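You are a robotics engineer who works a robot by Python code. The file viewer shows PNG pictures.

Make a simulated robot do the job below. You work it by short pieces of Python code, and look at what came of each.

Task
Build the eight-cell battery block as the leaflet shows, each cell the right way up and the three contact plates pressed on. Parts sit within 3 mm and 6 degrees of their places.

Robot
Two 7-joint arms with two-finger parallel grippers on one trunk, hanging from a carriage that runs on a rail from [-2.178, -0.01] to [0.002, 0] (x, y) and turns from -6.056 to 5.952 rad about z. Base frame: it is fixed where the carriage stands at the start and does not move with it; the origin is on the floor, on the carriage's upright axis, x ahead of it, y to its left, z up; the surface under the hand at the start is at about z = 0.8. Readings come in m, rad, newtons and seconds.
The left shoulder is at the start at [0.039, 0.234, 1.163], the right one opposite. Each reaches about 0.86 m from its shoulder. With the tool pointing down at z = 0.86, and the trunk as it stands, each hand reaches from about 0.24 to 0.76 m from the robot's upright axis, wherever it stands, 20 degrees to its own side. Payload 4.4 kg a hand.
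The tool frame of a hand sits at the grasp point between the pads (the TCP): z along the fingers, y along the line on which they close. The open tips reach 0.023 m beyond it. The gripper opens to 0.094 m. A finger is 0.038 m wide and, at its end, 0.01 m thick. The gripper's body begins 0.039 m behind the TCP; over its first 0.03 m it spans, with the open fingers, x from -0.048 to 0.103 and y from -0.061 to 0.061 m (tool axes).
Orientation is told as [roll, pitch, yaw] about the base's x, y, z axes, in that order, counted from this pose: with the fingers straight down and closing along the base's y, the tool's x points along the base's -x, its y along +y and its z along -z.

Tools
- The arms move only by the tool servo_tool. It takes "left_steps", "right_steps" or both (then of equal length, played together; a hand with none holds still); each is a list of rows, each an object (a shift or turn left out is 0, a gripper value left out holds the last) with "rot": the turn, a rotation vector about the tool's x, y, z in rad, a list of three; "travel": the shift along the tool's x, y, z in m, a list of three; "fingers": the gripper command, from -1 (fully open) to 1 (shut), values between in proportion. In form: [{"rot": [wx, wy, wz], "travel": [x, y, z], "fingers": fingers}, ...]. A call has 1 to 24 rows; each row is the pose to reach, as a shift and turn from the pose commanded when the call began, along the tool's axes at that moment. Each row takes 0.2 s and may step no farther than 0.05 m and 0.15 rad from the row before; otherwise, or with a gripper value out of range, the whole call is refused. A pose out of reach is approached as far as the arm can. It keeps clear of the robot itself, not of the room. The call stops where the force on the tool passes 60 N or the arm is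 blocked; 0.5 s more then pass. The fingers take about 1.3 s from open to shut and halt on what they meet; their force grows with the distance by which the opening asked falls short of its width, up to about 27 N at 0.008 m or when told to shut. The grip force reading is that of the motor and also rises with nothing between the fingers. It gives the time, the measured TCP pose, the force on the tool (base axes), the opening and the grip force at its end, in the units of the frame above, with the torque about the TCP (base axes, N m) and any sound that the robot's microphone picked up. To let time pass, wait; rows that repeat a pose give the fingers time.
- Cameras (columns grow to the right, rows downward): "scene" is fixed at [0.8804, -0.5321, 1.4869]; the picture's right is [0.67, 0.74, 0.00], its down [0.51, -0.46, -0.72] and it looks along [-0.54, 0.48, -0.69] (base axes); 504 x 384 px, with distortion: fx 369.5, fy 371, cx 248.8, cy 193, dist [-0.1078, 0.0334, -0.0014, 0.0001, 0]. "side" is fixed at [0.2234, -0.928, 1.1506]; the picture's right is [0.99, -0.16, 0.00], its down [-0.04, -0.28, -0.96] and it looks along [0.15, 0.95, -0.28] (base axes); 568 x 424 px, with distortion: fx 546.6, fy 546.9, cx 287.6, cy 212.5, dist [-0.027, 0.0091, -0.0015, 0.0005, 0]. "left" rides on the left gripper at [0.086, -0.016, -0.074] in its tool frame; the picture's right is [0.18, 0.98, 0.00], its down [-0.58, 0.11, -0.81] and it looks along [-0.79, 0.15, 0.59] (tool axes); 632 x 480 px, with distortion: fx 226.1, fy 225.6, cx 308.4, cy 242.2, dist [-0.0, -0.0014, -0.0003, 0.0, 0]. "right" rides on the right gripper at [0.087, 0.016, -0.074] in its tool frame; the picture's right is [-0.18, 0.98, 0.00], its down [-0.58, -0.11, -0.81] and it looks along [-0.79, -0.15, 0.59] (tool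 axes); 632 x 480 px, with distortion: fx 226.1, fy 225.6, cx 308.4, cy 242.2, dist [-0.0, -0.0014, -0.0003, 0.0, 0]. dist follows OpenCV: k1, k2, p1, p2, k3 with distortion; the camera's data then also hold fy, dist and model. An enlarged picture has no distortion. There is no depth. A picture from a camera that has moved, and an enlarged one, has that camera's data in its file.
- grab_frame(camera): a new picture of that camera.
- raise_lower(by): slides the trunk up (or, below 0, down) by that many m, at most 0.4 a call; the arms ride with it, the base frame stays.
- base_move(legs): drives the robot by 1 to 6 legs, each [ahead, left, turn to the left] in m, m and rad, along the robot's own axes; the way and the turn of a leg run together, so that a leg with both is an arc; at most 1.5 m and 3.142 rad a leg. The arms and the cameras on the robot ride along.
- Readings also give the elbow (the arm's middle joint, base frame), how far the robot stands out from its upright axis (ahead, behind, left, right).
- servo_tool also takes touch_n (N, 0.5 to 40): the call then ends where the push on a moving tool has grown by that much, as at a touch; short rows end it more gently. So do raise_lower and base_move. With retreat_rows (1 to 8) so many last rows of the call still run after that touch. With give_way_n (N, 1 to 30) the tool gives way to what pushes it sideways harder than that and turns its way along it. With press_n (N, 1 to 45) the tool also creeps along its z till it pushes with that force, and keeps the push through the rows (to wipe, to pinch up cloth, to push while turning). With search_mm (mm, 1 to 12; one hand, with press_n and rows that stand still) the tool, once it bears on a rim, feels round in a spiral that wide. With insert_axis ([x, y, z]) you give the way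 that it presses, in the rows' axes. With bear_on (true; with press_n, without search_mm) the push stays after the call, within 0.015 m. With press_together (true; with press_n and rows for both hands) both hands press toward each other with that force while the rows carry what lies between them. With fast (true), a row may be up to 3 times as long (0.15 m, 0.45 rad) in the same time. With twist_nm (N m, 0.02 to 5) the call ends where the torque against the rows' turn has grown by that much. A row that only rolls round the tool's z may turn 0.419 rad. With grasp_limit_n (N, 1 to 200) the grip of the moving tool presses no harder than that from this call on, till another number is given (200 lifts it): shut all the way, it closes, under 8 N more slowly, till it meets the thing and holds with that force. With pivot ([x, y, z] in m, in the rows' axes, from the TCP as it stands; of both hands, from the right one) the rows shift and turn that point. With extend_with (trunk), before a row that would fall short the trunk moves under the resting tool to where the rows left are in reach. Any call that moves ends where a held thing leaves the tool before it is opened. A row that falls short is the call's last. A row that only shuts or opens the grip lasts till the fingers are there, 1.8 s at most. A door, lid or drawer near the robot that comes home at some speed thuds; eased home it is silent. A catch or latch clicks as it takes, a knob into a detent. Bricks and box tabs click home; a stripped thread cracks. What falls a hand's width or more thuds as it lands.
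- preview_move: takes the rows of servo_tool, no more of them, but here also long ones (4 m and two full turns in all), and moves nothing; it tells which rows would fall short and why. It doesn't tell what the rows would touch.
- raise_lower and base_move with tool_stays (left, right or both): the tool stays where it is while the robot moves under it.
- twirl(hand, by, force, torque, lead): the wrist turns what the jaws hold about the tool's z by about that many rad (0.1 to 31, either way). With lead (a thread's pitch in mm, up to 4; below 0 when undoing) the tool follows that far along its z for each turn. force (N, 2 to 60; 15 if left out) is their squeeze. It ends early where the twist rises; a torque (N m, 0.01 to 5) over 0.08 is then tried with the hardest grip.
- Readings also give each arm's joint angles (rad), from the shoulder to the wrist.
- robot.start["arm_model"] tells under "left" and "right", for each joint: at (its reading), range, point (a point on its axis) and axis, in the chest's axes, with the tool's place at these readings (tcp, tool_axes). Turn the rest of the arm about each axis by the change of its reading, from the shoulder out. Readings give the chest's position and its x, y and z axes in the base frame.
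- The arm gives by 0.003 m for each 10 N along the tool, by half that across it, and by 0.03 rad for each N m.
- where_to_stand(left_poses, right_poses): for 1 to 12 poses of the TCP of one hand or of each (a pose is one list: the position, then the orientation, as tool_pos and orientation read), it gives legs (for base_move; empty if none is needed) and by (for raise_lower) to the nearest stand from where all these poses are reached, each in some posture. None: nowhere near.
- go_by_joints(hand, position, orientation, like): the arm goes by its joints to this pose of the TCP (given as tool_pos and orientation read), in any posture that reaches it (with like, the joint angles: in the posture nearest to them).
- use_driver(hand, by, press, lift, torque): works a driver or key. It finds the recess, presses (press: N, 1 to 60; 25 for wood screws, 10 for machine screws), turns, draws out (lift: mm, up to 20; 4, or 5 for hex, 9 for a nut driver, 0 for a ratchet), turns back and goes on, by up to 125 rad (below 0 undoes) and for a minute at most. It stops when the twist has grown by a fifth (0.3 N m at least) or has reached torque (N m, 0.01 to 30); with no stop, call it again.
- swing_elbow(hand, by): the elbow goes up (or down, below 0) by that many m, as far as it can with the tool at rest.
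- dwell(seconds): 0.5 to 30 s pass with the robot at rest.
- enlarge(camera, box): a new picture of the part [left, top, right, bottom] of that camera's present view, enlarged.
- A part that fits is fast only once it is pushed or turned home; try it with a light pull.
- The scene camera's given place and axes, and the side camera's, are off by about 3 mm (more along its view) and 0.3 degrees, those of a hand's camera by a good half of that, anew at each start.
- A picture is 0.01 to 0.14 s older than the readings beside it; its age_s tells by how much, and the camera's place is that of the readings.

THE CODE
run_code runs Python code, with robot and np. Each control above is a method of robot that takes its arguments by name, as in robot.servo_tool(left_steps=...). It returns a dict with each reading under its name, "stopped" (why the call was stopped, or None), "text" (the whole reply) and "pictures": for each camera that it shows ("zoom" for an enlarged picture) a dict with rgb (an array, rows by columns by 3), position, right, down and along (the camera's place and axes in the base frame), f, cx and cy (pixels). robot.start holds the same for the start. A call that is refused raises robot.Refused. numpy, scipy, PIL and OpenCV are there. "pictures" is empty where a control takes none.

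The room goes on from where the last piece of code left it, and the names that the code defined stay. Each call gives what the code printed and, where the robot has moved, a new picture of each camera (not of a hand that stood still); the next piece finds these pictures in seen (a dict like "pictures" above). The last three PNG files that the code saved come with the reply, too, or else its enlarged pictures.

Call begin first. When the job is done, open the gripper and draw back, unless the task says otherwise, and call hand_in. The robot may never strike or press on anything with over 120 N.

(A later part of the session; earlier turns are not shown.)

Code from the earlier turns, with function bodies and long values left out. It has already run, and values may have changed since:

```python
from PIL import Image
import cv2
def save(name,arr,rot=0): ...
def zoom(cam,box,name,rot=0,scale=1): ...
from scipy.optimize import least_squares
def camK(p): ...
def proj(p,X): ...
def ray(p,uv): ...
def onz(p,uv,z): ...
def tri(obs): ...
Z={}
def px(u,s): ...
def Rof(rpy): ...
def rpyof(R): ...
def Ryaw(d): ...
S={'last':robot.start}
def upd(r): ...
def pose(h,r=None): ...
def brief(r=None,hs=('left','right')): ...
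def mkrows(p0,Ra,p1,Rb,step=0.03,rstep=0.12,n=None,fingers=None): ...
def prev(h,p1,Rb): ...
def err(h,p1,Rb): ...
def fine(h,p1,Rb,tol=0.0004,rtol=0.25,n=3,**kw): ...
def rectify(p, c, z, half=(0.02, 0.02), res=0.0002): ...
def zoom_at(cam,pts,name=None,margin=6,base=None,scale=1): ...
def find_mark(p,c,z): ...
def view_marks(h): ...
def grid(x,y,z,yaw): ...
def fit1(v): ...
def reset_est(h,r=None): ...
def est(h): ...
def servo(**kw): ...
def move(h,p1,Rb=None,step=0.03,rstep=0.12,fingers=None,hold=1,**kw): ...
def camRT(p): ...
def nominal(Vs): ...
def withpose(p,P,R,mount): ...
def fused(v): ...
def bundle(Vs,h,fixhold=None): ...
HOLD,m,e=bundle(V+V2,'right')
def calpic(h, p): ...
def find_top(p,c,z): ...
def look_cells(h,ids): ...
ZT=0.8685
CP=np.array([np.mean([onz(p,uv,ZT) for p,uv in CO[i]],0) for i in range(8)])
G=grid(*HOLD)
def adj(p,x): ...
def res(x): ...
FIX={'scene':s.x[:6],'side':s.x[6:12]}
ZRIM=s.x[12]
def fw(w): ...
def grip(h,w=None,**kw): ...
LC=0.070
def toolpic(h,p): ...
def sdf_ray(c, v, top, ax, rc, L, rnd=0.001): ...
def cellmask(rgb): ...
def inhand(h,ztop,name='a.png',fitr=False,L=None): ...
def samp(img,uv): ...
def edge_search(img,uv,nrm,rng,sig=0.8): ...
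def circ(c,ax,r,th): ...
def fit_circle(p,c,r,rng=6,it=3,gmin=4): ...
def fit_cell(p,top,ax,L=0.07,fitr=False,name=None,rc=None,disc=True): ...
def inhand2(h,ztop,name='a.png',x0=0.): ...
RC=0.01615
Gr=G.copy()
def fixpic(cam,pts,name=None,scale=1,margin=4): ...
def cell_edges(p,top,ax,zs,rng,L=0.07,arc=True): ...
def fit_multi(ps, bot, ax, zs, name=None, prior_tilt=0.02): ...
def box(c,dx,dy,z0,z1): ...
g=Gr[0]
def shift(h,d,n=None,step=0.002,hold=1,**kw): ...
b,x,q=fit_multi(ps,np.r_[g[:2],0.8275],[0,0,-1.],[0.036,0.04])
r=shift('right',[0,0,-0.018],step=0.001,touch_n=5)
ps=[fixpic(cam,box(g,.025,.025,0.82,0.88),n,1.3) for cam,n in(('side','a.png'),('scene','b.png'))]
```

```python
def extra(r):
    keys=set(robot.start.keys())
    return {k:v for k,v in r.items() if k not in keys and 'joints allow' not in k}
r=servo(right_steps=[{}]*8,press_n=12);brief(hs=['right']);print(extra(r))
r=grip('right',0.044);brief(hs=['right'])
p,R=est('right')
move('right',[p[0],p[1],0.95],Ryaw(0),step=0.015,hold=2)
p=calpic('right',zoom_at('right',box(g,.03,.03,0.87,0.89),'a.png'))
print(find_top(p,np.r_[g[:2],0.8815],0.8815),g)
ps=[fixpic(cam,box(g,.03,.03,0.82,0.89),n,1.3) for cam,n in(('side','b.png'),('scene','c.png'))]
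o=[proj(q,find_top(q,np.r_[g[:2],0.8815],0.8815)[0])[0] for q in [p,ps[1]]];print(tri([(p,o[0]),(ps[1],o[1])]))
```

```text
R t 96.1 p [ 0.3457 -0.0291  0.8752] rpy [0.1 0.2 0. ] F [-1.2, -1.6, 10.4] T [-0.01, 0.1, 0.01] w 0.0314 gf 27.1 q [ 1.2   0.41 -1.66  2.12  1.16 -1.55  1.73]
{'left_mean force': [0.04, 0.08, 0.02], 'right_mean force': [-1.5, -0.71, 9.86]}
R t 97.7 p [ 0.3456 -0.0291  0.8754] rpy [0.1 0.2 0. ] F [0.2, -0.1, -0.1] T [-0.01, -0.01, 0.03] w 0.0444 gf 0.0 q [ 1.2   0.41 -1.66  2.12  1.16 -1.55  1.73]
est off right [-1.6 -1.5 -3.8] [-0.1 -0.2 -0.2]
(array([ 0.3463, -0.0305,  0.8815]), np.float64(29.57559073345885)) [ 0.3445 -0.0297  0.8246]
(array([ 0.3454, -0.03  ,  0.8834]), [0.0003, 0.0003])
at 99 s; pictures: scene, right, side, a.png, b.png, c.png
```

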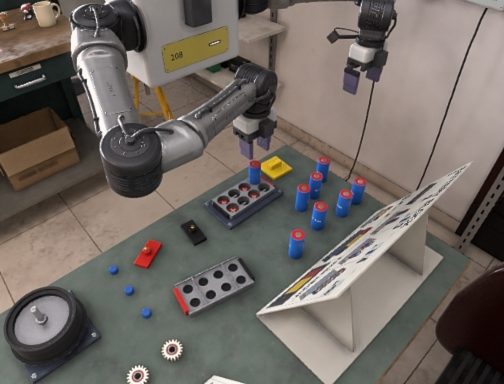

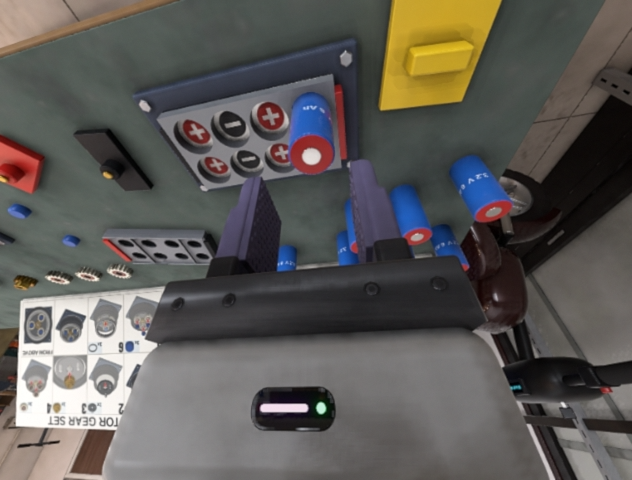

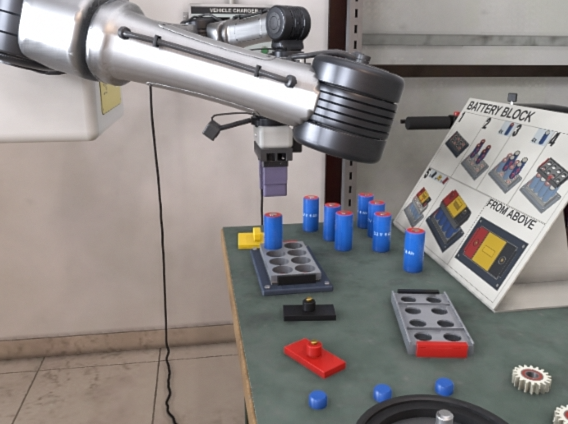

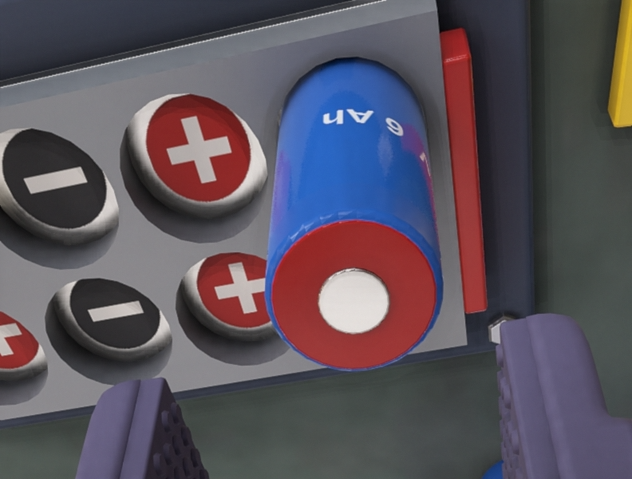

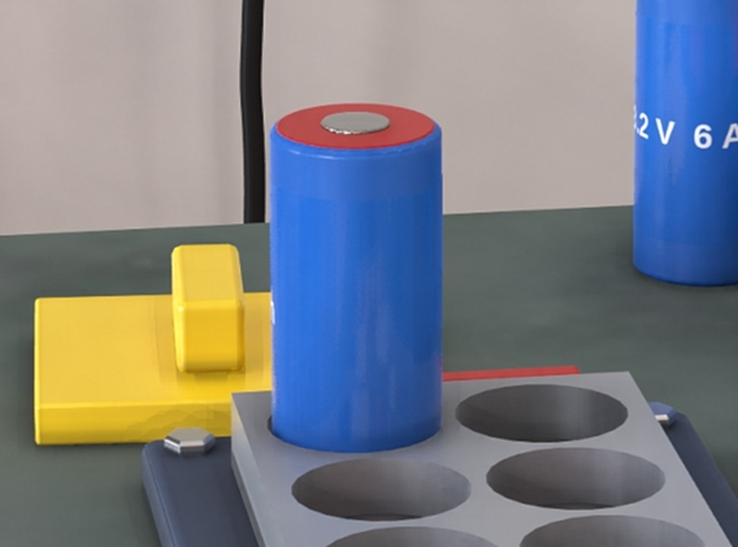

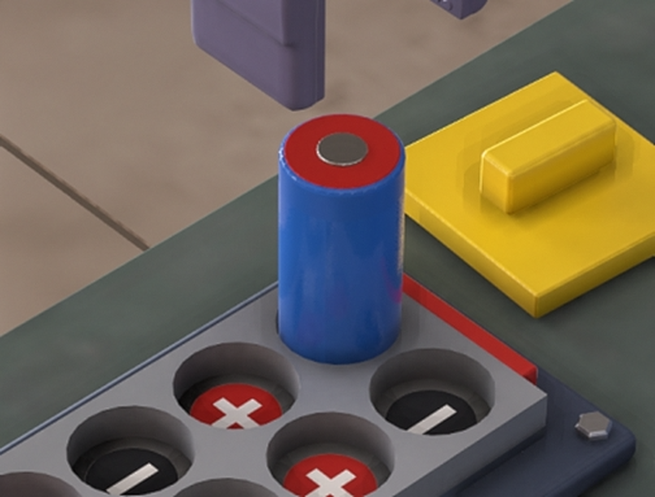

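```python
print('elbow',S['last']['right_elbow'])
p=adj(Z['si4'],FIX['side']);print('leaflet corners',onz(p,px((665,790),2),0.801),onz(p,px((98,297),2),0.803))
def pick_cell(h,i,yaw=0,zg=0.862,w=0.048,zup=0.975):
    c=CP[i];R=Ryaw(yaw)
    p,_=est(h)
    if p[2]<0.945: move(h,[p[0],p[1],0.95],None)
    move(h,[c[0],c[1],0.95],R,fingers=fw(w),hold=1)
    move(h,[c[0],c[1],0.905],R,hold=3,step=0.02)
    pp=calpic(h,zoom_at(h,box(c,.03,.03,0.868,0.869)));o=find_top(pp,c,ZT)
    if o is None: print('no top');return False
    print('cell seen',((o[0]-c)*1000).round(2));c=(c+o[0])/2
    r=move(h,[c[0],c[1],zg],R,step=0.005,touch_n=5)
    if r['stopped']: return False
    r=grip(h);print('w',r[h+'_gripper_width'],'F',r[h+'_ft_force'])
    if not 0.029<r[h+'_gripper_width']<0.034: return False
    r=move(h,[c[0],c[1],zup],R,step=0.02,hold=1);print('lifted w',r[h+'_gripper_width'],r[h+'_ft_force'],'elbow',r[h+'_elbow'])
    return not r['stopped']
def hover(h,k,yaw=0,drop=0.0617,zs=(0.036,0.04),name='a.png',zup=0.975):
    g=Gr[k];R=Ryaw(yaw)
    move(h,[g[0],g[1],zup],R,hold=1)
    r=move(h,[g[0],g[1],ZRIM+drop+0.004],R,step=0.005,hold=3,touch_n=4)
    ps=[fixpic(cam,box(g,.025,.025,0.82,0.89)) for cam in('side','scene')]
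    b,x,q=fit_multi(ps,np.r_[g[:2],ZRIM+0.004],[0,0,-1.],zs,name);print('off',((b-g)*1000).round(2),np.degrees(x[:2]).round(2),round(q,2))
    return b-g
if pick_cell('right',7): d=hover('right',4)
brief(hs=['right'])
```

```text
elbow [0.3808, -0.3539, 1.092]
leaflet corners [ 0.6258 -0.2821  0.801 ] [0.6257 0.1355 0.803 ]
cell seen [0.46 0.76 0.  ]
w 0.0314 F [-0.1, -0.1, 0.1]
lifted w 0.0314 [0.4, -0.4, -1.4] elbow [0.3829, -0.3762, 1.137]
off [ 0.79 -0.25  2.74] [-0.11 -0.17] 0.74
R t 114.3 p [ 0.3811 -0.0294  0.8899] rpy [ 0.2 -0.1 -0.1] F [0.1, 0.0, -1.1] T [-0.02, 0.0, 0.01] w 0.0314 gf 27.0 q [ 1.23  0.41 -1.62  2.04  1.22 -1.55  1.64]
at 114 s; pictures: scene, right, side, a.png
```

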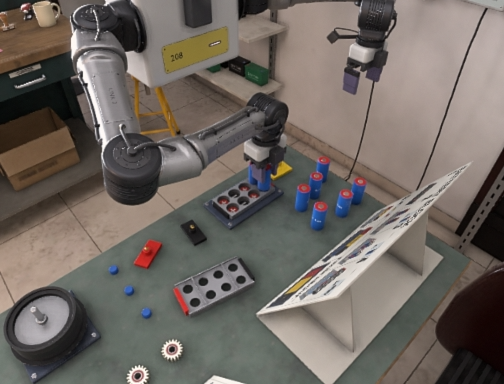

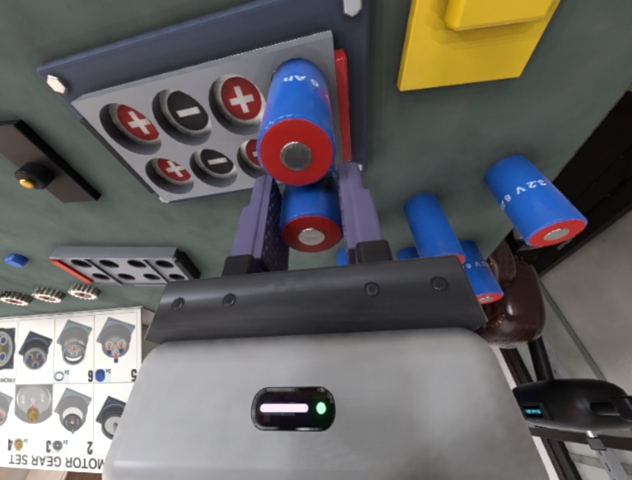

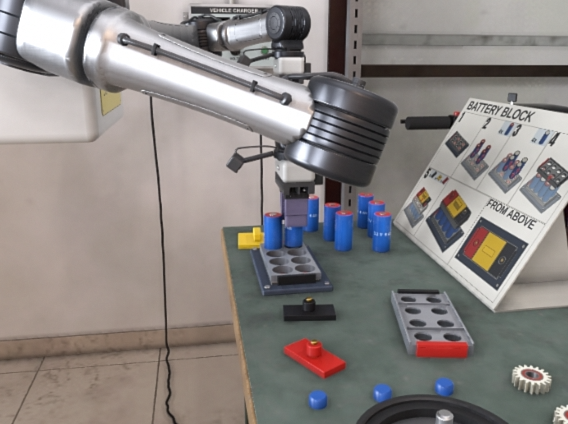

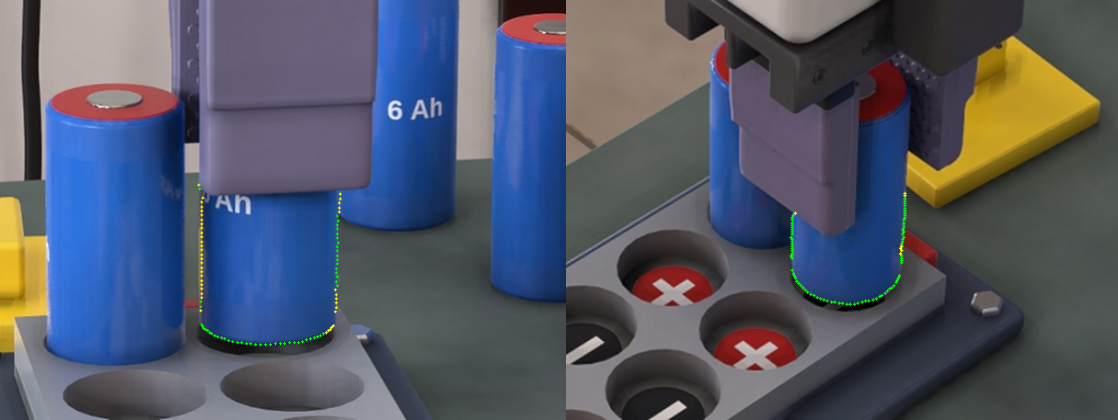

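```python
RC=0.01605
def insert(h,d,depth=0.0125,zfloor=0.875):
    shift(h,[-d[0],-d[1],0],hold=2)
    r=shift(h,[0,0,-(d[2]+depth+0.003)],step=0.001,touch_n=5)
    z=r[h+'_tool_pos'][2];print('z',z,'F',r[h+'_ft_force'],(r['stopped'] or '')[:20])
    return abs(z-zfloor)<0.003
def release(h,w=0.042,z=0.95):
    r=grip(h,w);p,R=est(h)
    r=move(h,[p[0],p[1],p[2]+0.035],None,step=0.007,hold=0)
    r=move(h,[p[0],p[1],z],None,step=0.02,hold=1)
if insert('right',d):
    release('right')
    if pick_cell('right',5): d=hover('right',2)
brief(hs=['right'])
```

```text
z 0.8774 F [0.0, -0.7, 0.0] stopped in row 17 (r
cell seen [-0.77  0.01  0.  ]
w 0.0314 F [0.5, 0.1, 0.6]
lifted w 0.0314 [0.5, -0.3, -1.2] elbow [0.4038, -0.3023, 1.132]
off [ 0.78 -1.46  4.31] [ 0.35 -0.75] 0.89
R t 136.8 p [ 0.3447 -0.1028  0.8903] rpy [-0.2  0.3  0. ] F [-0.3, -0.1, -2.2] T [-0.02, 0.02, 0.0] w 0.0314 gf 26.7 q [ 1.21  0.62 -1.63  2.25  1.17 -1.55  1.64]
at 137 s; pictures: scene, right, side, a.png
```

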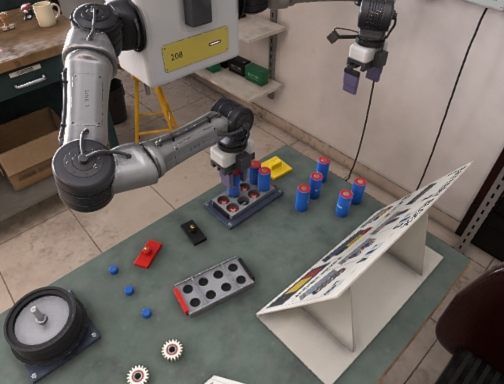

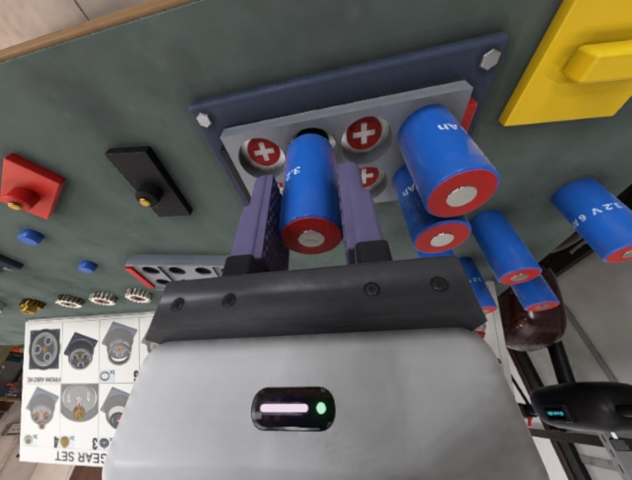

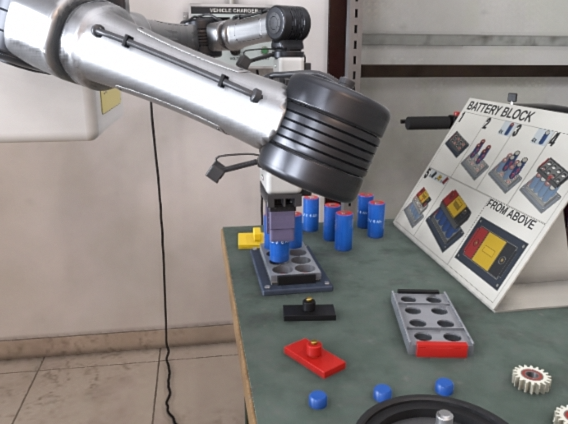

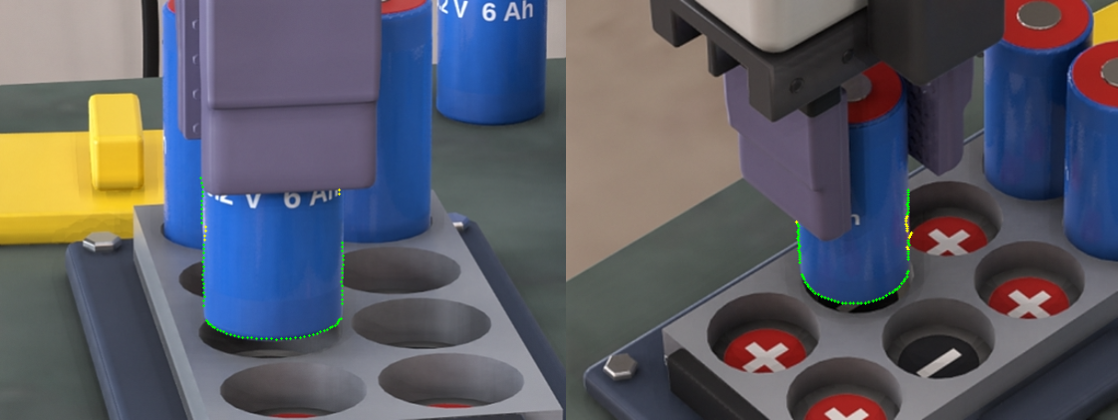

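```python
def remeasure(k,z,zs=(0.036,0.04),name=None):
    g=Gr[k];ps=[fixpic(cam,box(g,.025,.025,0.82,0.89)) for cam in('side','scene')]
    b,x,q=fit_multi(ps,np.r_[g[:2],ZRIM+z],[0,0,-1.],zs,name);print('off',((b-g)*1000).round(2),np.degrees(x[:2]).round(2),round(q,2))
    return b-g
shift('right',[-d[0],-d[1],-0.001],hold=3);d=remeasure(2,0.003)
if insert('right',d*[0.7,0.7,1]):
    release('right')
    if pick_cell('right',2,w=0.044): d=hover('right',6)
brief(hs=['right'])
```

```text
off [-0.29 -0.27  2.81] [ 0.31 -0.4 ] 0.86
z 0.8747 F [1.0, 0.3, -0.5] stopped in row 18 (r
est off right [0.8 2.3 3.9] [0.1 0.2 0.1]
cell seen [ 0.82 -0.27  0.  ]
w 0.0312 F [0.6, -0.4, -0.3]
lifted w 0.0312 [0.0, -1.7, -1.4] elbow [0.3988, -0.3078, 1.1248]
off [-0.01 -0.63  4.02] [-0.22 -0.48] 0.87
R t 160.7 p [ 0.3805 -0.1013  0.8878] rpy [ 0.1  0.2 -0.1] F [0.2, -0.9, -0.9] T [0.02, 0.03, 0.04] w 0.0312 gf 27.0 q [ 1.21  0.62 -1.6   2.14  1.2  -1.53  1.54]
at 161 s; pictures: scene, right, side, a.png
```

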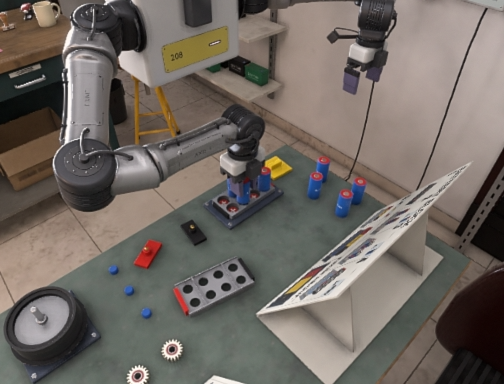

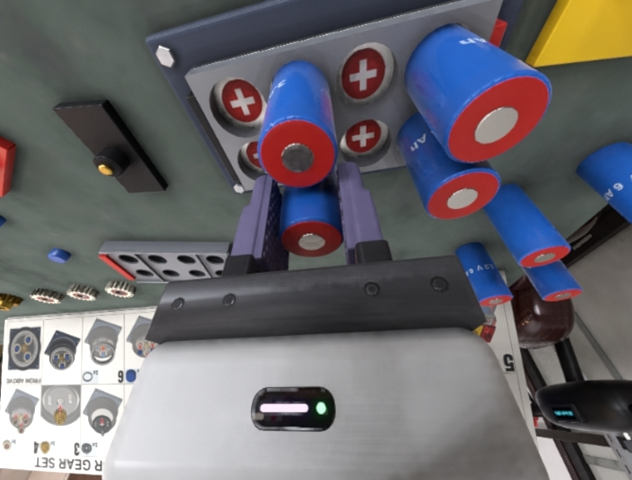

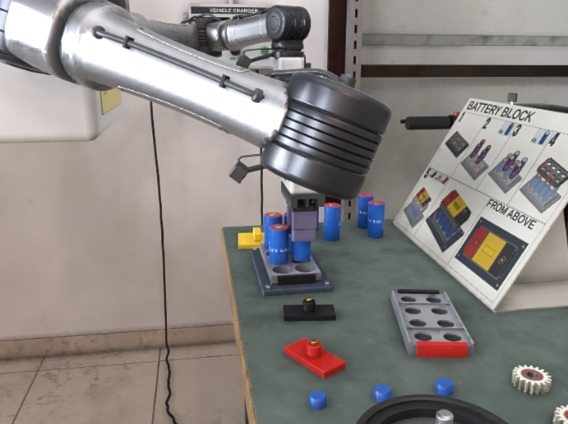

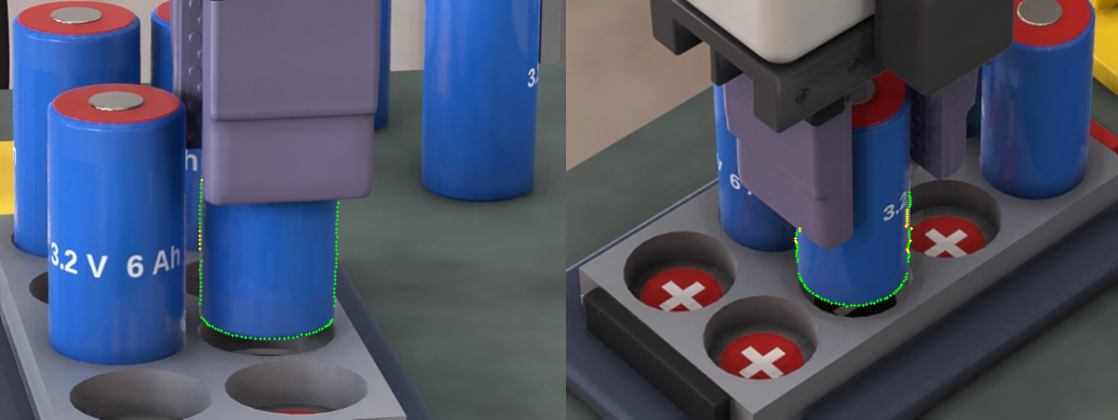

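```python
if insert('right',d):
    release('right',z=0.98)
    move('right',[0.40,-0.20,1.02],Ryaw(0),hold=2)
brief()
p=fixpic('scene',box(HOLD,.05,.085,0.81,0.89),'a.png',1.5)
for k in(0,4,2,6): 
    o=find_top(p,np.r_[Gr[k][:2],0.8825],0.8825);print(k,None if o is None else ((o[0]-Gr[k])*1000,o[1]))
RR=Rof([np.pi/2,0,0])
RLup=np.array([[0,0,1.],[-1,0,0],[0,-1,0]]).T   # camera up
RLdn=np.array([[0,0,-1.],[1,0,0],[0,-1,0]]).T
print(np.linalg.det(RLup),np.linalg.det(RLdn),rpyof(RLup))
for z in(1.05,1.12):
  for x in(0.40,0.46):
    print(x,z,'R',prev('right',[x,-0.06,z],RR));print('  Lup',prev('left',[x,0.02,z],RLup));print('  Ldn',prev('left',[x,0.02,z],RLdn))
```

```text
z 0.8752 F [0.4, 0.2, -0.9] stopped in row 18 (r
L t 171.0 p [0.4219 0.2795 1.0512] rpy [ 0.1 -0.1  0. ] F [-0.1, 0.0, -0.6] T [0.0, 0.02, -0.01] w 0.0936 gf 0.1 q [ 1.53  1.09 -1.45  2.17  1.6  -1.65  1.08]
R t 171.0 p [ 0.3996 -0.1985  1.0178] rpy [-0.1 -0.3  0.2] F [-0.2, 1.6, -0.5] T [-0.04, -0.02, 0.01] w 0.0421 gf 0.0 q [ 1.41  0.9  -1.41  2.25  1.51 -1.66  1.34]
0 (array([-0.0522,  0.8754, 57.9116]), np.float64(29.56267280721105))
4 (array([-0.6586,  1.065 , 57.9116]), np.float64(29.502314363130182))
2 (array([-0.6946,  0.9919, 57.9116]), np.float64(29.556642509488285))
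6 (array([-0.3256,  0.4677, 57.9116]), np.float64(29.51008165046417))
solution.py:74: UserWarning: Gimbal lock detected. Setting third angle to zero since it is not possible to uniquely determine all angles.
1.0 1.0 [-1.5708  1.5708  0.    ]
0.4 1.05 R every row is in reach
  Lup every row is in reach
  Ldn every row is in reach
0.46 1.05 R every row is in reach
  Lup every row is in reach
  Ldn every row is in reach
0.4 1.12 R every row is in reach
  Lup every row is in reach
  Ldn every row is in reach
0.46 1.12 R every row is in reach
  Lup every row is in reach
  Ldn every row is in reach
at 171 s; pictures: scene, right, side, a.png
```

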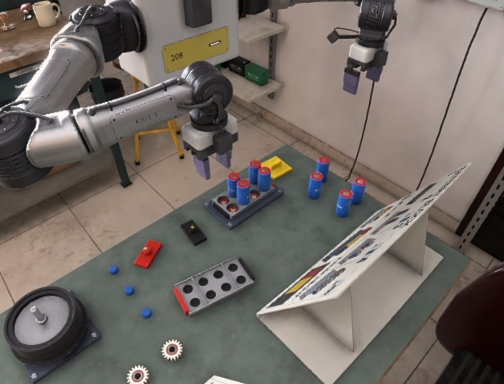

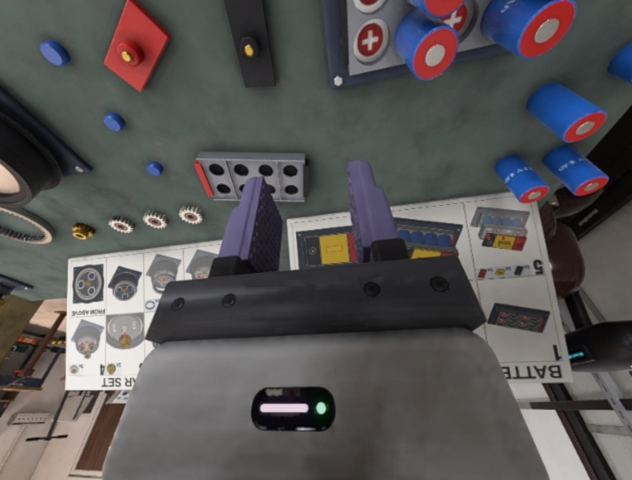

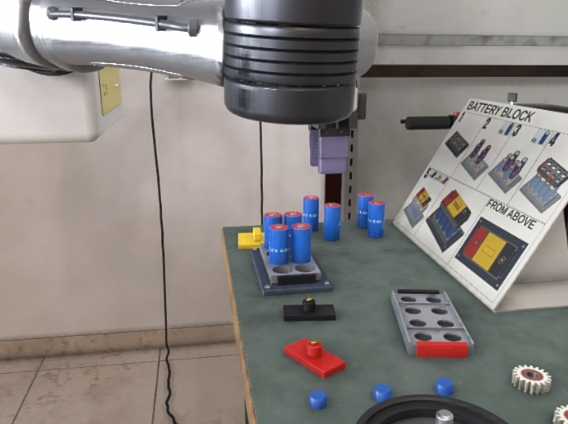

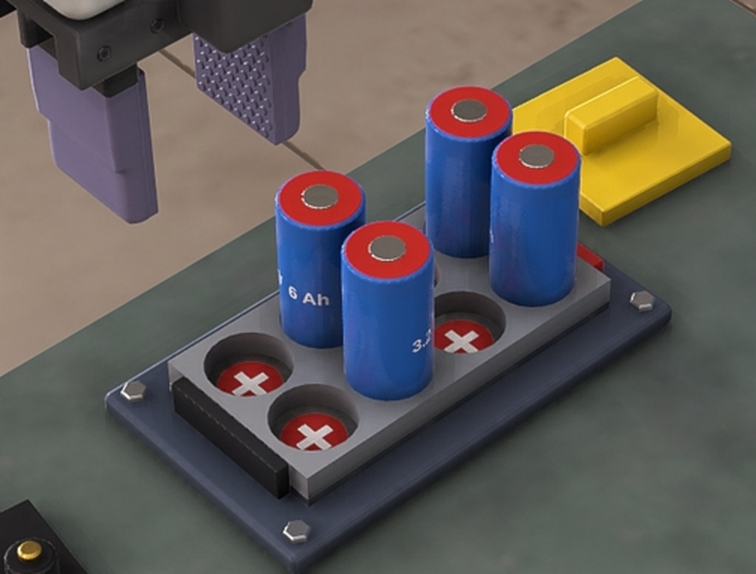

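```python
HX,HZ=0.45,1.08
ok=pick_cell('left',1,w=0.046,zup=1.0)
if ok:
    move('left',[HX,0.10,HZ],RLup,rstep=0.1,hold=2)
    move('right',[HX,-0.13,HZ],RR,rstep=0.1,hold=2,fingers=fw(0.05))
brief();print(S['last']['left_elbow'],S['last']['right_elbow'])
```

```text
cell seen [ 0.35 -0.36  0.  ]
w 0.0317 F [0.0, -0.6, -0.2]
lifted w 0.0317 [-0.7, 0.4, -1.9] elbow [0.3855, 0.3825, 1.157]
L t 188.7 p [0.4492 0.1008 1.0793] rpy [-171.6   89.8  -81.8] F [-0.6, 0.9, -1.6] T [0.06, 0.0, 0.0] w 0.0317 gf 26.7 q [ 0.82  0.88 -0.94  2.02  2.48 -0.65  1.9 ]
R t 188.7 p [ 0.4498 -0.1291  1.0789] rpy [89.6 -0.1  0.3] F [-0.1, -0.1, 0.4] T [-0.03, 0.0, -0.07] w 0.0505 gf 0.0 q [ 0.74  0.92 -0.82  2.02  2.46 -0.74  0.35]
[0.2432, 0.5082, 1.0232] [0.2203, -0.5185, 1.0225]
at 189 s; pictures: scene, right, left, side, 280_zoom.png
```

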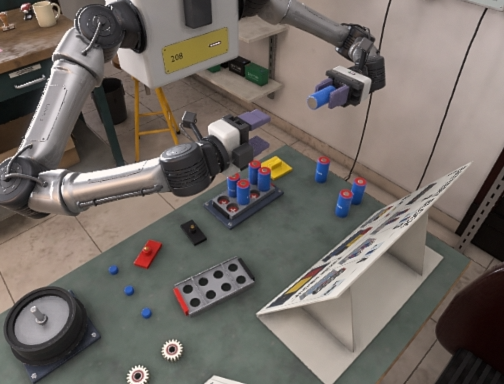

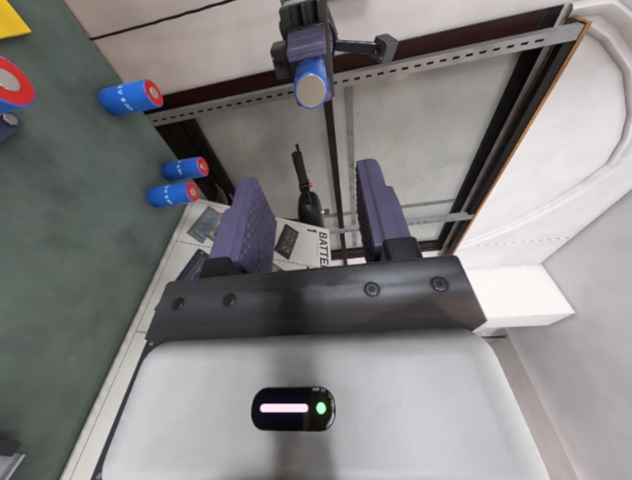

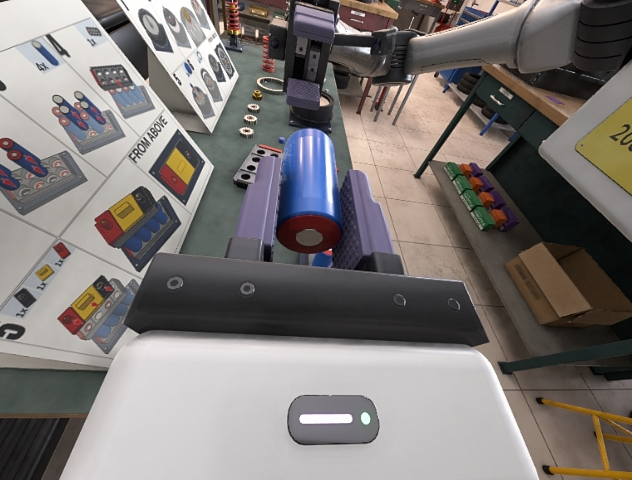

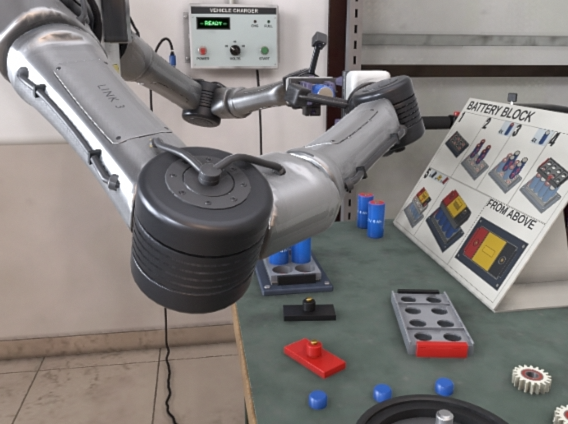

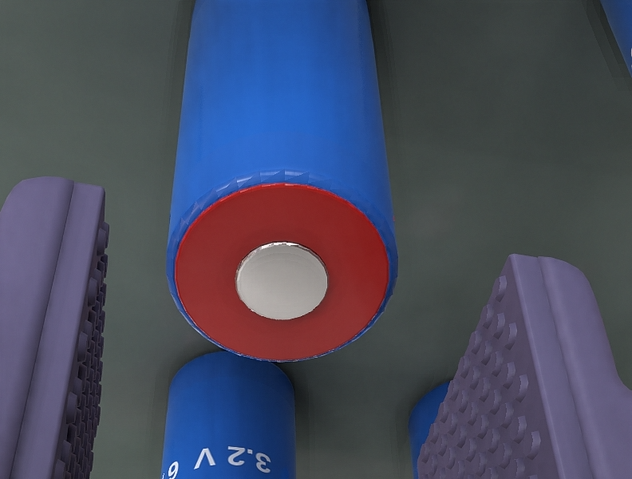

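```python
move('left',[HX,0.02,HZ],RLup,step=0.02,hold=2)
move('right',[HX,-0.075,HZ],RR,step=0.02,hold=3)
p=toolpic('right',zoom_at('right',box([0,0],.03,.035,0.0,0.06),base=toolpic('right',robot.grab_frame(camera='right')['pictures']['right'])))
def draw(p,pts,name,col=(0,255,0),scale=1):
    im=p['rgb'].copy()
    for q in proj(p,pts): cv2.circle(im,tuple(np.round(q).astype(int)),1,col,-1)
    Image.fromarray(im).save(name)
th=np.linspace(0,2*np.pi,60)
draw(p,circ(np.array([0,0,0.033]),np.array([0,0,1.]),0.0155,th),'a.png')
r=move('right',[HX,-0.056,HZ],RR,step=0.005,hold=3,touch_n=3)
p=toolpic('right',zoom_at('right',box([0,0],.03,.035,0.0,0.06),base=toolpic('right',robot.grab_frame(camera='right')['pictures']['right'])))
draw(p,circ(np.array([0,0,0.014]),np.array([0,0,1.]),0.0155,th),'b.png')
p=fixpic('scene',box([HX,-0.03],.03,.05,HZ-.04,HZ+.04),'c.png',1.5)
brief()
```

```text
L t 193.2 p [0.4489 0.0216 1.0782] rpy [174.4  89.8 -95.5] F [0.2, 0.3, -0.6] T [0.05, -0.03, 0.0] w 0.0317 gf 26.7 q [ 0.95  0.73 -1.12  2.02  2.34 -0.46  2.01]
R t 193.2 p [ 0.449  -0.0571  1.0806] rpy [90.3  0.   0.2] F [-0.6, 0.2, -0.3] T [-0.02, -0.01, 0.01] w 0.0505 gf 0.0 q [ 0.84  0.78 -0.97  2.02  2.33 -0.58  0.45]
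at 193 s; pictures: scene, right, left, side, a.png, b.png, c.png
```

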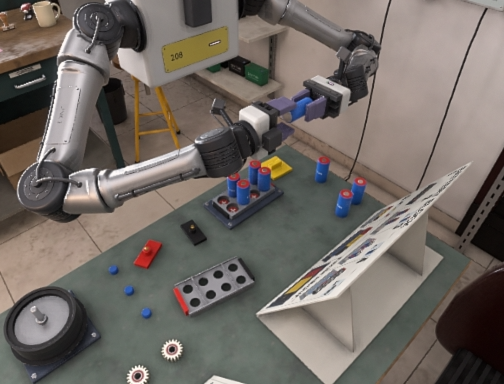

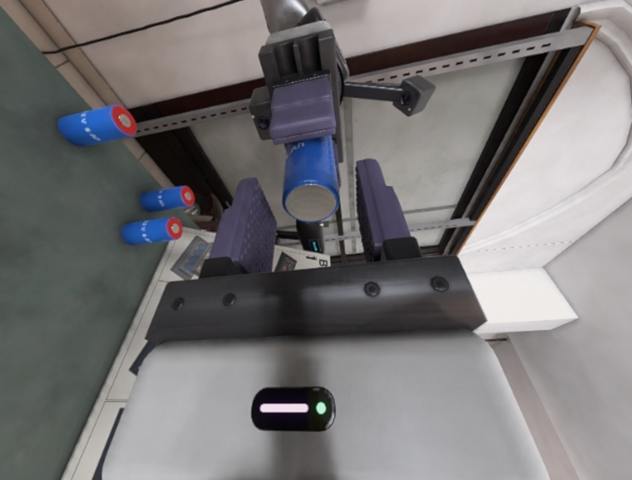

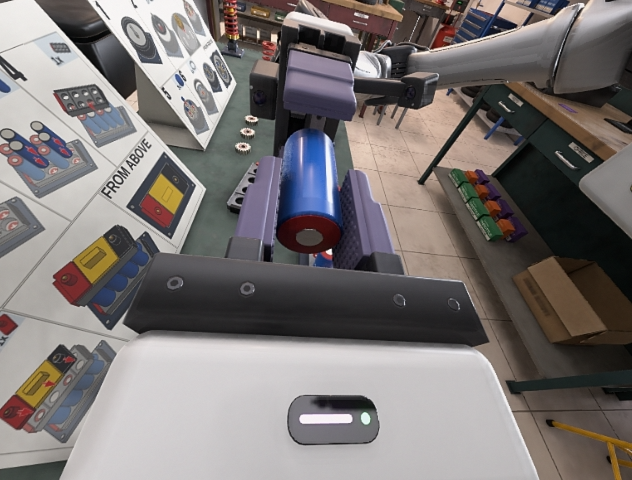

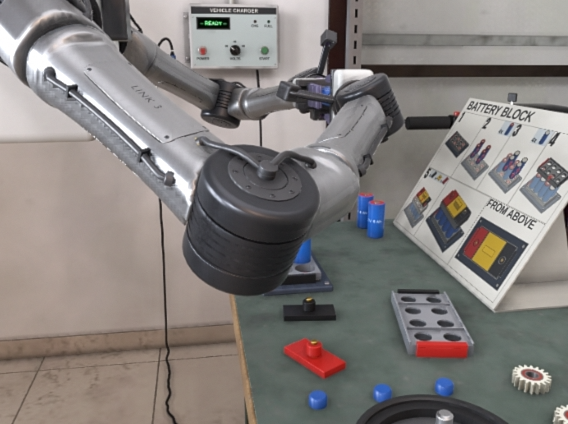

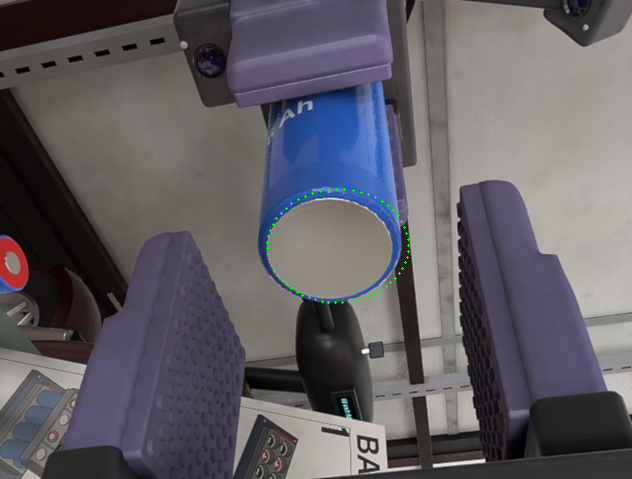

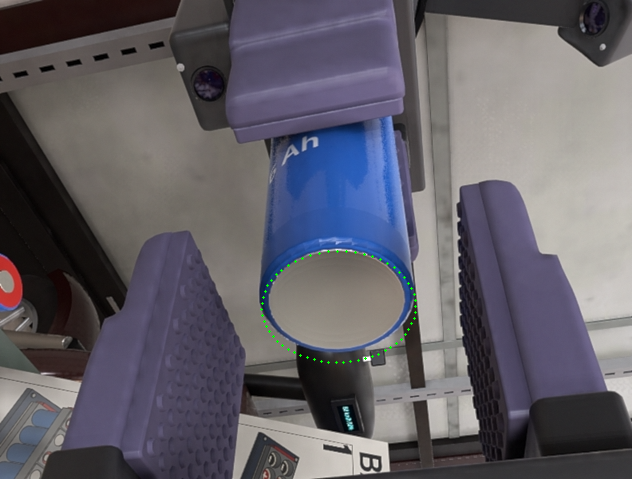

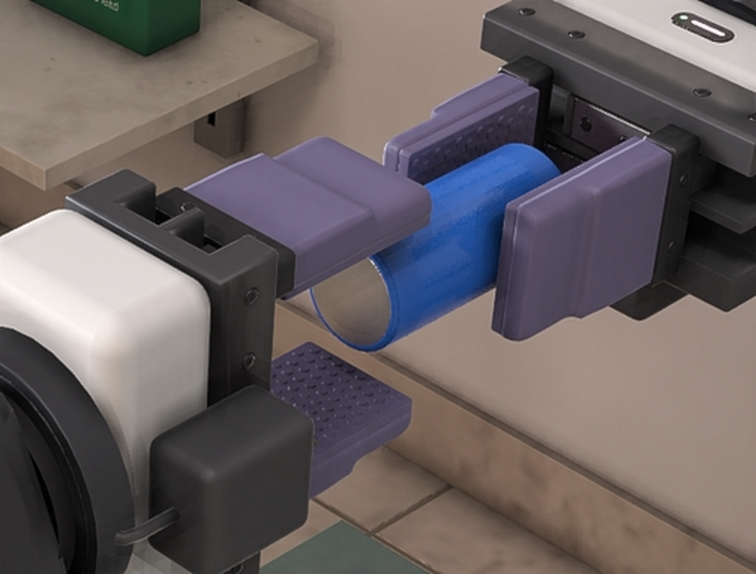

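```python
def fit_disc(p,c,ax,r,fitr=False,fixz=None,name=None,rngs=(12,4,3)):
    # grey end disc inside a blue ring: inner edge, where blue ends going inward
    c=np.array(c,float);th=np.linspace(0,2*np.pi,120,endpoint=False)
    f=cv2.GaussianBlur(p['rgb'].astype(np.float32),(0,0),0.7);ch=np.dstack([(f[...,2]-f[...,0])/(f.sum(2)+30)]*3)
    for rng in rngs:
        uv=proj(p,circ(c,ax,r,th));uc=proj(p,c)[0];n=uv-uc;n/=np.linalg.norm(n,axis=1,keepdims=True)
        s=np.arange(-rng,rng+.01,0.25);pr=samp(ch,uv[:,None,:]+s[None,:,None]*n[:,None,:])[...,0]
        g=pr[:,4:]-pr[:,:-4];e=uv+s[2:-2][g.argmax(1)][:,None]*n;e=e[g.max(1)>0.02]
        cc,v=ray(p,e)
        def res(a):
            t=((a[:3]-cc)@ax)/(v@ax);Q=cc+v*t[:,None]
            o=(np.linalg.norm(Q-a[:3],axis=1)-a[3])*1000
            return np.r_[o,(a[3]-r)*(1 if fitr else 1e5),0 if fixz is None else (a[2]-fixz)*1e5]
        s_=least_squares(lambda a:res(a),np.r_[c,r],x_scale=0.001,loss='soft_l1',f_scale=0.08);c=s_.x[:3];r=s_.x[3]
    if name: draw(p,circ(c,ax,r,th),name)
    return c,r,float((np.abs(s_.fun)<0.15).sum()/120)
def handpic(h,pts,name=None,scale=1):
    return toolpic(h,zoom_at(h,pts,name,base=toolpic(h,robot.start['pictures'][h]),scale=scale))
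p=handpic('right',box([0,0],.022,.022,0.005,0.03))
ez=np.array([0,0,1.])
print(fit_disc(p,[0,0,0.016],ez,0.0146,name='a.png'))
print(fit_disc(p,[0,0,0.016],ez,0.0146,fitr=True,fixz=0.016))
print(fit_disc(p,[0,0,0.014],ez,0.0146,fitr=True,fixz=0.014))
p=handpic('right',box([0,0],.025,.04,0.0,0.03))
w=0.0505/2
pts=[[x,y,z] for y in(-w,w) for x in np.linspace(-.019,.019,20) for z in(0.023,)]+[[0.019,y,z] for y in(-w,w) for z in np.linspace(-.02,.023,20)]+[[0.019,s*(w+t),0.023] for s in(-1,1) for t in np.linspace(0,.01,6)]
draw(p,np.array(pts),'b.png')
```

```text
(array([-0.004 , -0.0011,  0.0208]), np.float64(0.014599991352591234), 0.925)
(array([ 0.0006, -0.0003,  0.016 ]), np.float64(0.013870262855520071), 0.95)
(array([0.0025, 0.    , 0.014 ]), np.float64(0.013563262567066137), 0.975)
at 193 s; pictures: a.png, b.png
```

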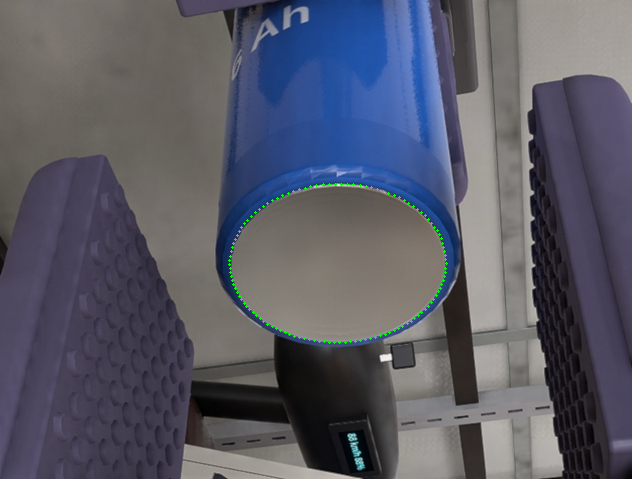

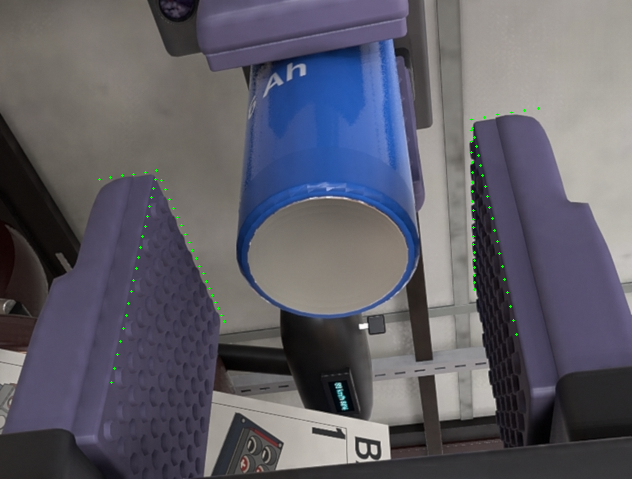

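```python
RD=0.01393
def endpos(z0=0.015,name=None):
    p=handpic('right',box([0,0],.022,.022,z0-0.01,z0+0.012))
    c,r,q=fit_disc(p,[0,0,z0],ez,RD,name=name);print('end',(c*1000).round(2),round(q,2));return c
shift('right',[0,0.002,0],hold=3);c=endpos()
r=grip('right');brief()
c=endpos(name='a.png')
r=shift('right',[0,-0.002,0],hold=4);brief();print(extra(r))
r=shift('right',[0,0.002,0],hold=4);brief();print(extra(r))
c=endpos()
p=fixpic('scene',box([HX,-0.03],.03,.05,HZ-.04,HZ+.04),'c.png',1.5)
```

```text
end [-0.06 -0.37 15.07] 0.94
L t 195.5 p [0.4489 0.0218 1.0783] rpy [175.   89.8 -94.7] F [0.1, -0.5, 0.0] T [0.0, 0.01, 0.03] w 0.0317 gf 27.6 q [ 0.95  0.73 -1.12  2.02  2.34 -0.46  2.01]
R t 195.5 p [ 0.4487 -0.0555  1.0805] rpy [90.2 -0.1 -0.1] F [-1.4, -1.0, -0.2] T [-0.02, 0.0, 0.01] w 0.0313 gf 27.4 q [ 0.85  0.78 -0.97  2.03  2.32 -0.57  0.46]
end [-0.82 -0.16 14.72] 0.99
L t 196.6 p [0.4494 0.02   1.0792] rpy [169.8  89.8 -99.7] F [0.9, -2.4, -1.0] T [0.05, 0.01, 0.09] w 0.0317 gf 27.1 q [ 0.95  0.73 -1.12  2.02  2.33 -0.46  2.02]
R t 196.6 p [ 0.4502 -0.0553  1.0803] rpy [90.2  0.   0. ] F [-0.3, 2.8, -0.2] T [-0.05, 0.0, 0.02] w 0.0313 gf 26.9 q [ 0.84  0.78 -0.97  2.03  2.32 -0.58  0.45]
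{'left_mean force': [1.08, -2.83, -0.86], 'right_mean force': [-0.92, 2.76, 0.42]}
L t 197.7 p [0.4507 0.0223 1.0795] rpy [173.1  89.8 -96.7] F [2.4, 0.7, -2.7] T [0.03, 0.0, 0.09] w 0.0317 gf 27.4 q [ 0.95  0.73 -1.12  2.02  2.34 -0.46  2.02]
R t 197.7 p [ 0.4498 -0.0545  1.0815] rpy [90.3 -0.1  0. ] F [-2.3, 0.9, 1.1] T [-0.01, -0.02, 0.03] w 0.0313 gf 27.0 q [ 0.84  0.78 -0.97  2.03  2.32 -0.58  0.45]
{'left_mean force': [1.53, 0.55, -1.51], 'right_mean force': [-1.38, -0.27, 0.53]}
end [-0.81 -0.15 14.72] 0.99
at 198 s; pictures: scene, right, side, a.png, c.png
```

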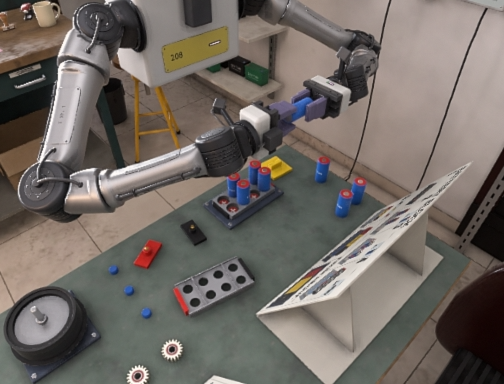

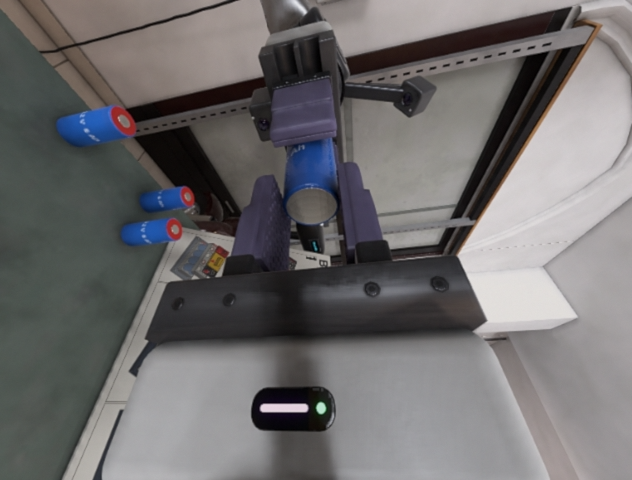

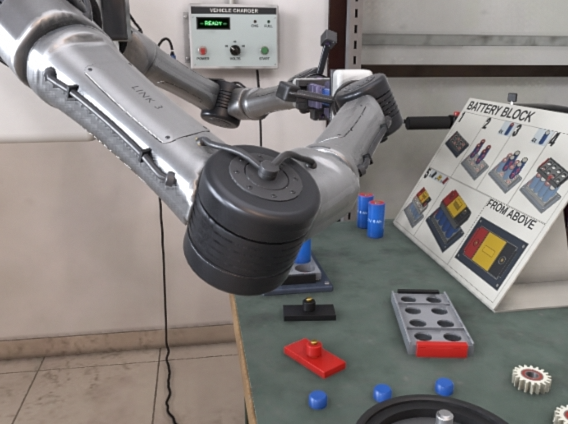

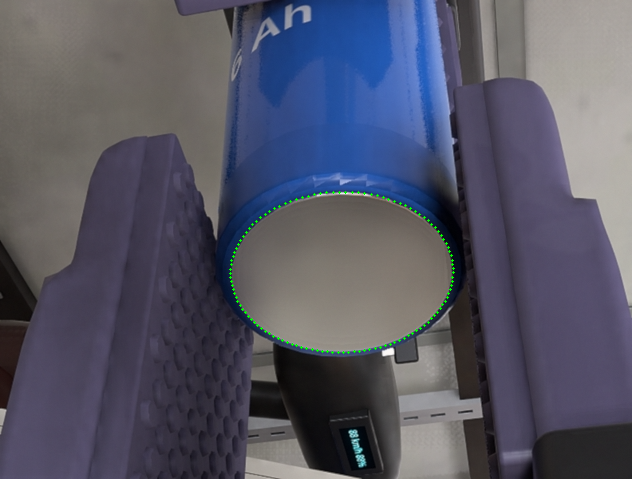

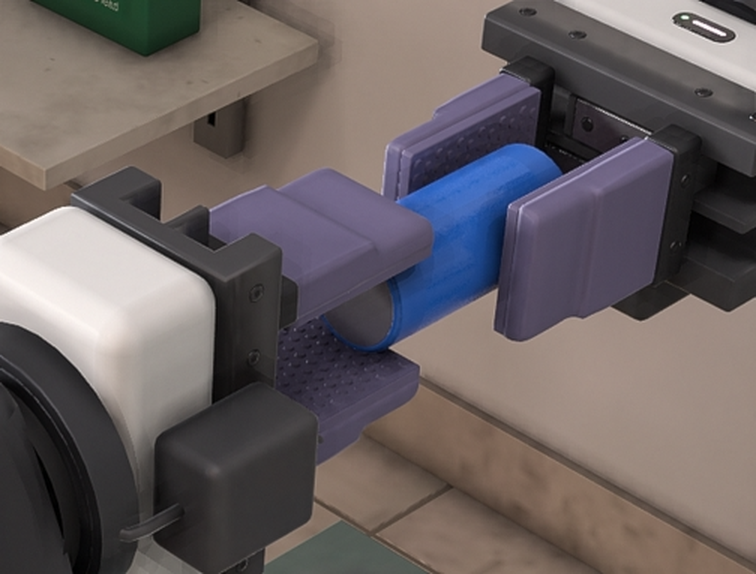

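```python
r=grip('left',0.046);brief();c=endpos()
move('left',[HX,0.09,HZ],RLup,step=0.015,hold=1)
c=endpos()
top,ax,bot=inhand2('right',c[2],x0=c[0])
brief()
```

```text
L t 199.1 p [0.4505 0.0195 1.0801] rpy [170.9  89.8 -99.1] F [0.4, 1.2, -0.3] T [0.01, -0.02, 0.0] w 0.0455 gf 0.1 q [ 0.95  0.73 -1.12  2.01  2.34 -0.47  2.01]
R t 199.1 p [ 0.4503 -0.0546  1.082 ] rpy [90.   0.  -0.2] F [1.0, 0.4, 0.0] T [-0.09, -0.03, -0.03] w 0.0313 gf 27.7 q [ 0.85  0.78 -0.98  2.03  2.31 -0.57  0.46]
end [-0.7  -0.15 14.61] 0.98
end [-0.7  -0.15 14.61] 0.99
inhand top [ 0.74  0.41 15.41] bot [-1.65 -1.04 85.35] tilt [-1.96 -1.19] inl 0.7
L t 200.8 p [0.4502 0.0903 1.0813] rpy [172.8  89.7 -97.3] F [-0.4, -0.4, 0.2] T [0.01, 0.0, 0.01] w 0.0455 gf 0.0 q [ 0.84  0.86 -0.96  2.02  2.45 -0.62  1.92]
R t 200.8 p [ 0.4497 -0.0545  1.0817] rpy [90.   0.1 -0.2] F [-0.3, 0.4, -0.3] T [-0.06, 0.03, -0.02] w 0.0313 gf 27.0 q [ 0.85  0.78 -0.98  2.03  2.31 -0.57  0.46]
at 201 s; pictures: scene, left, side, a.png
```

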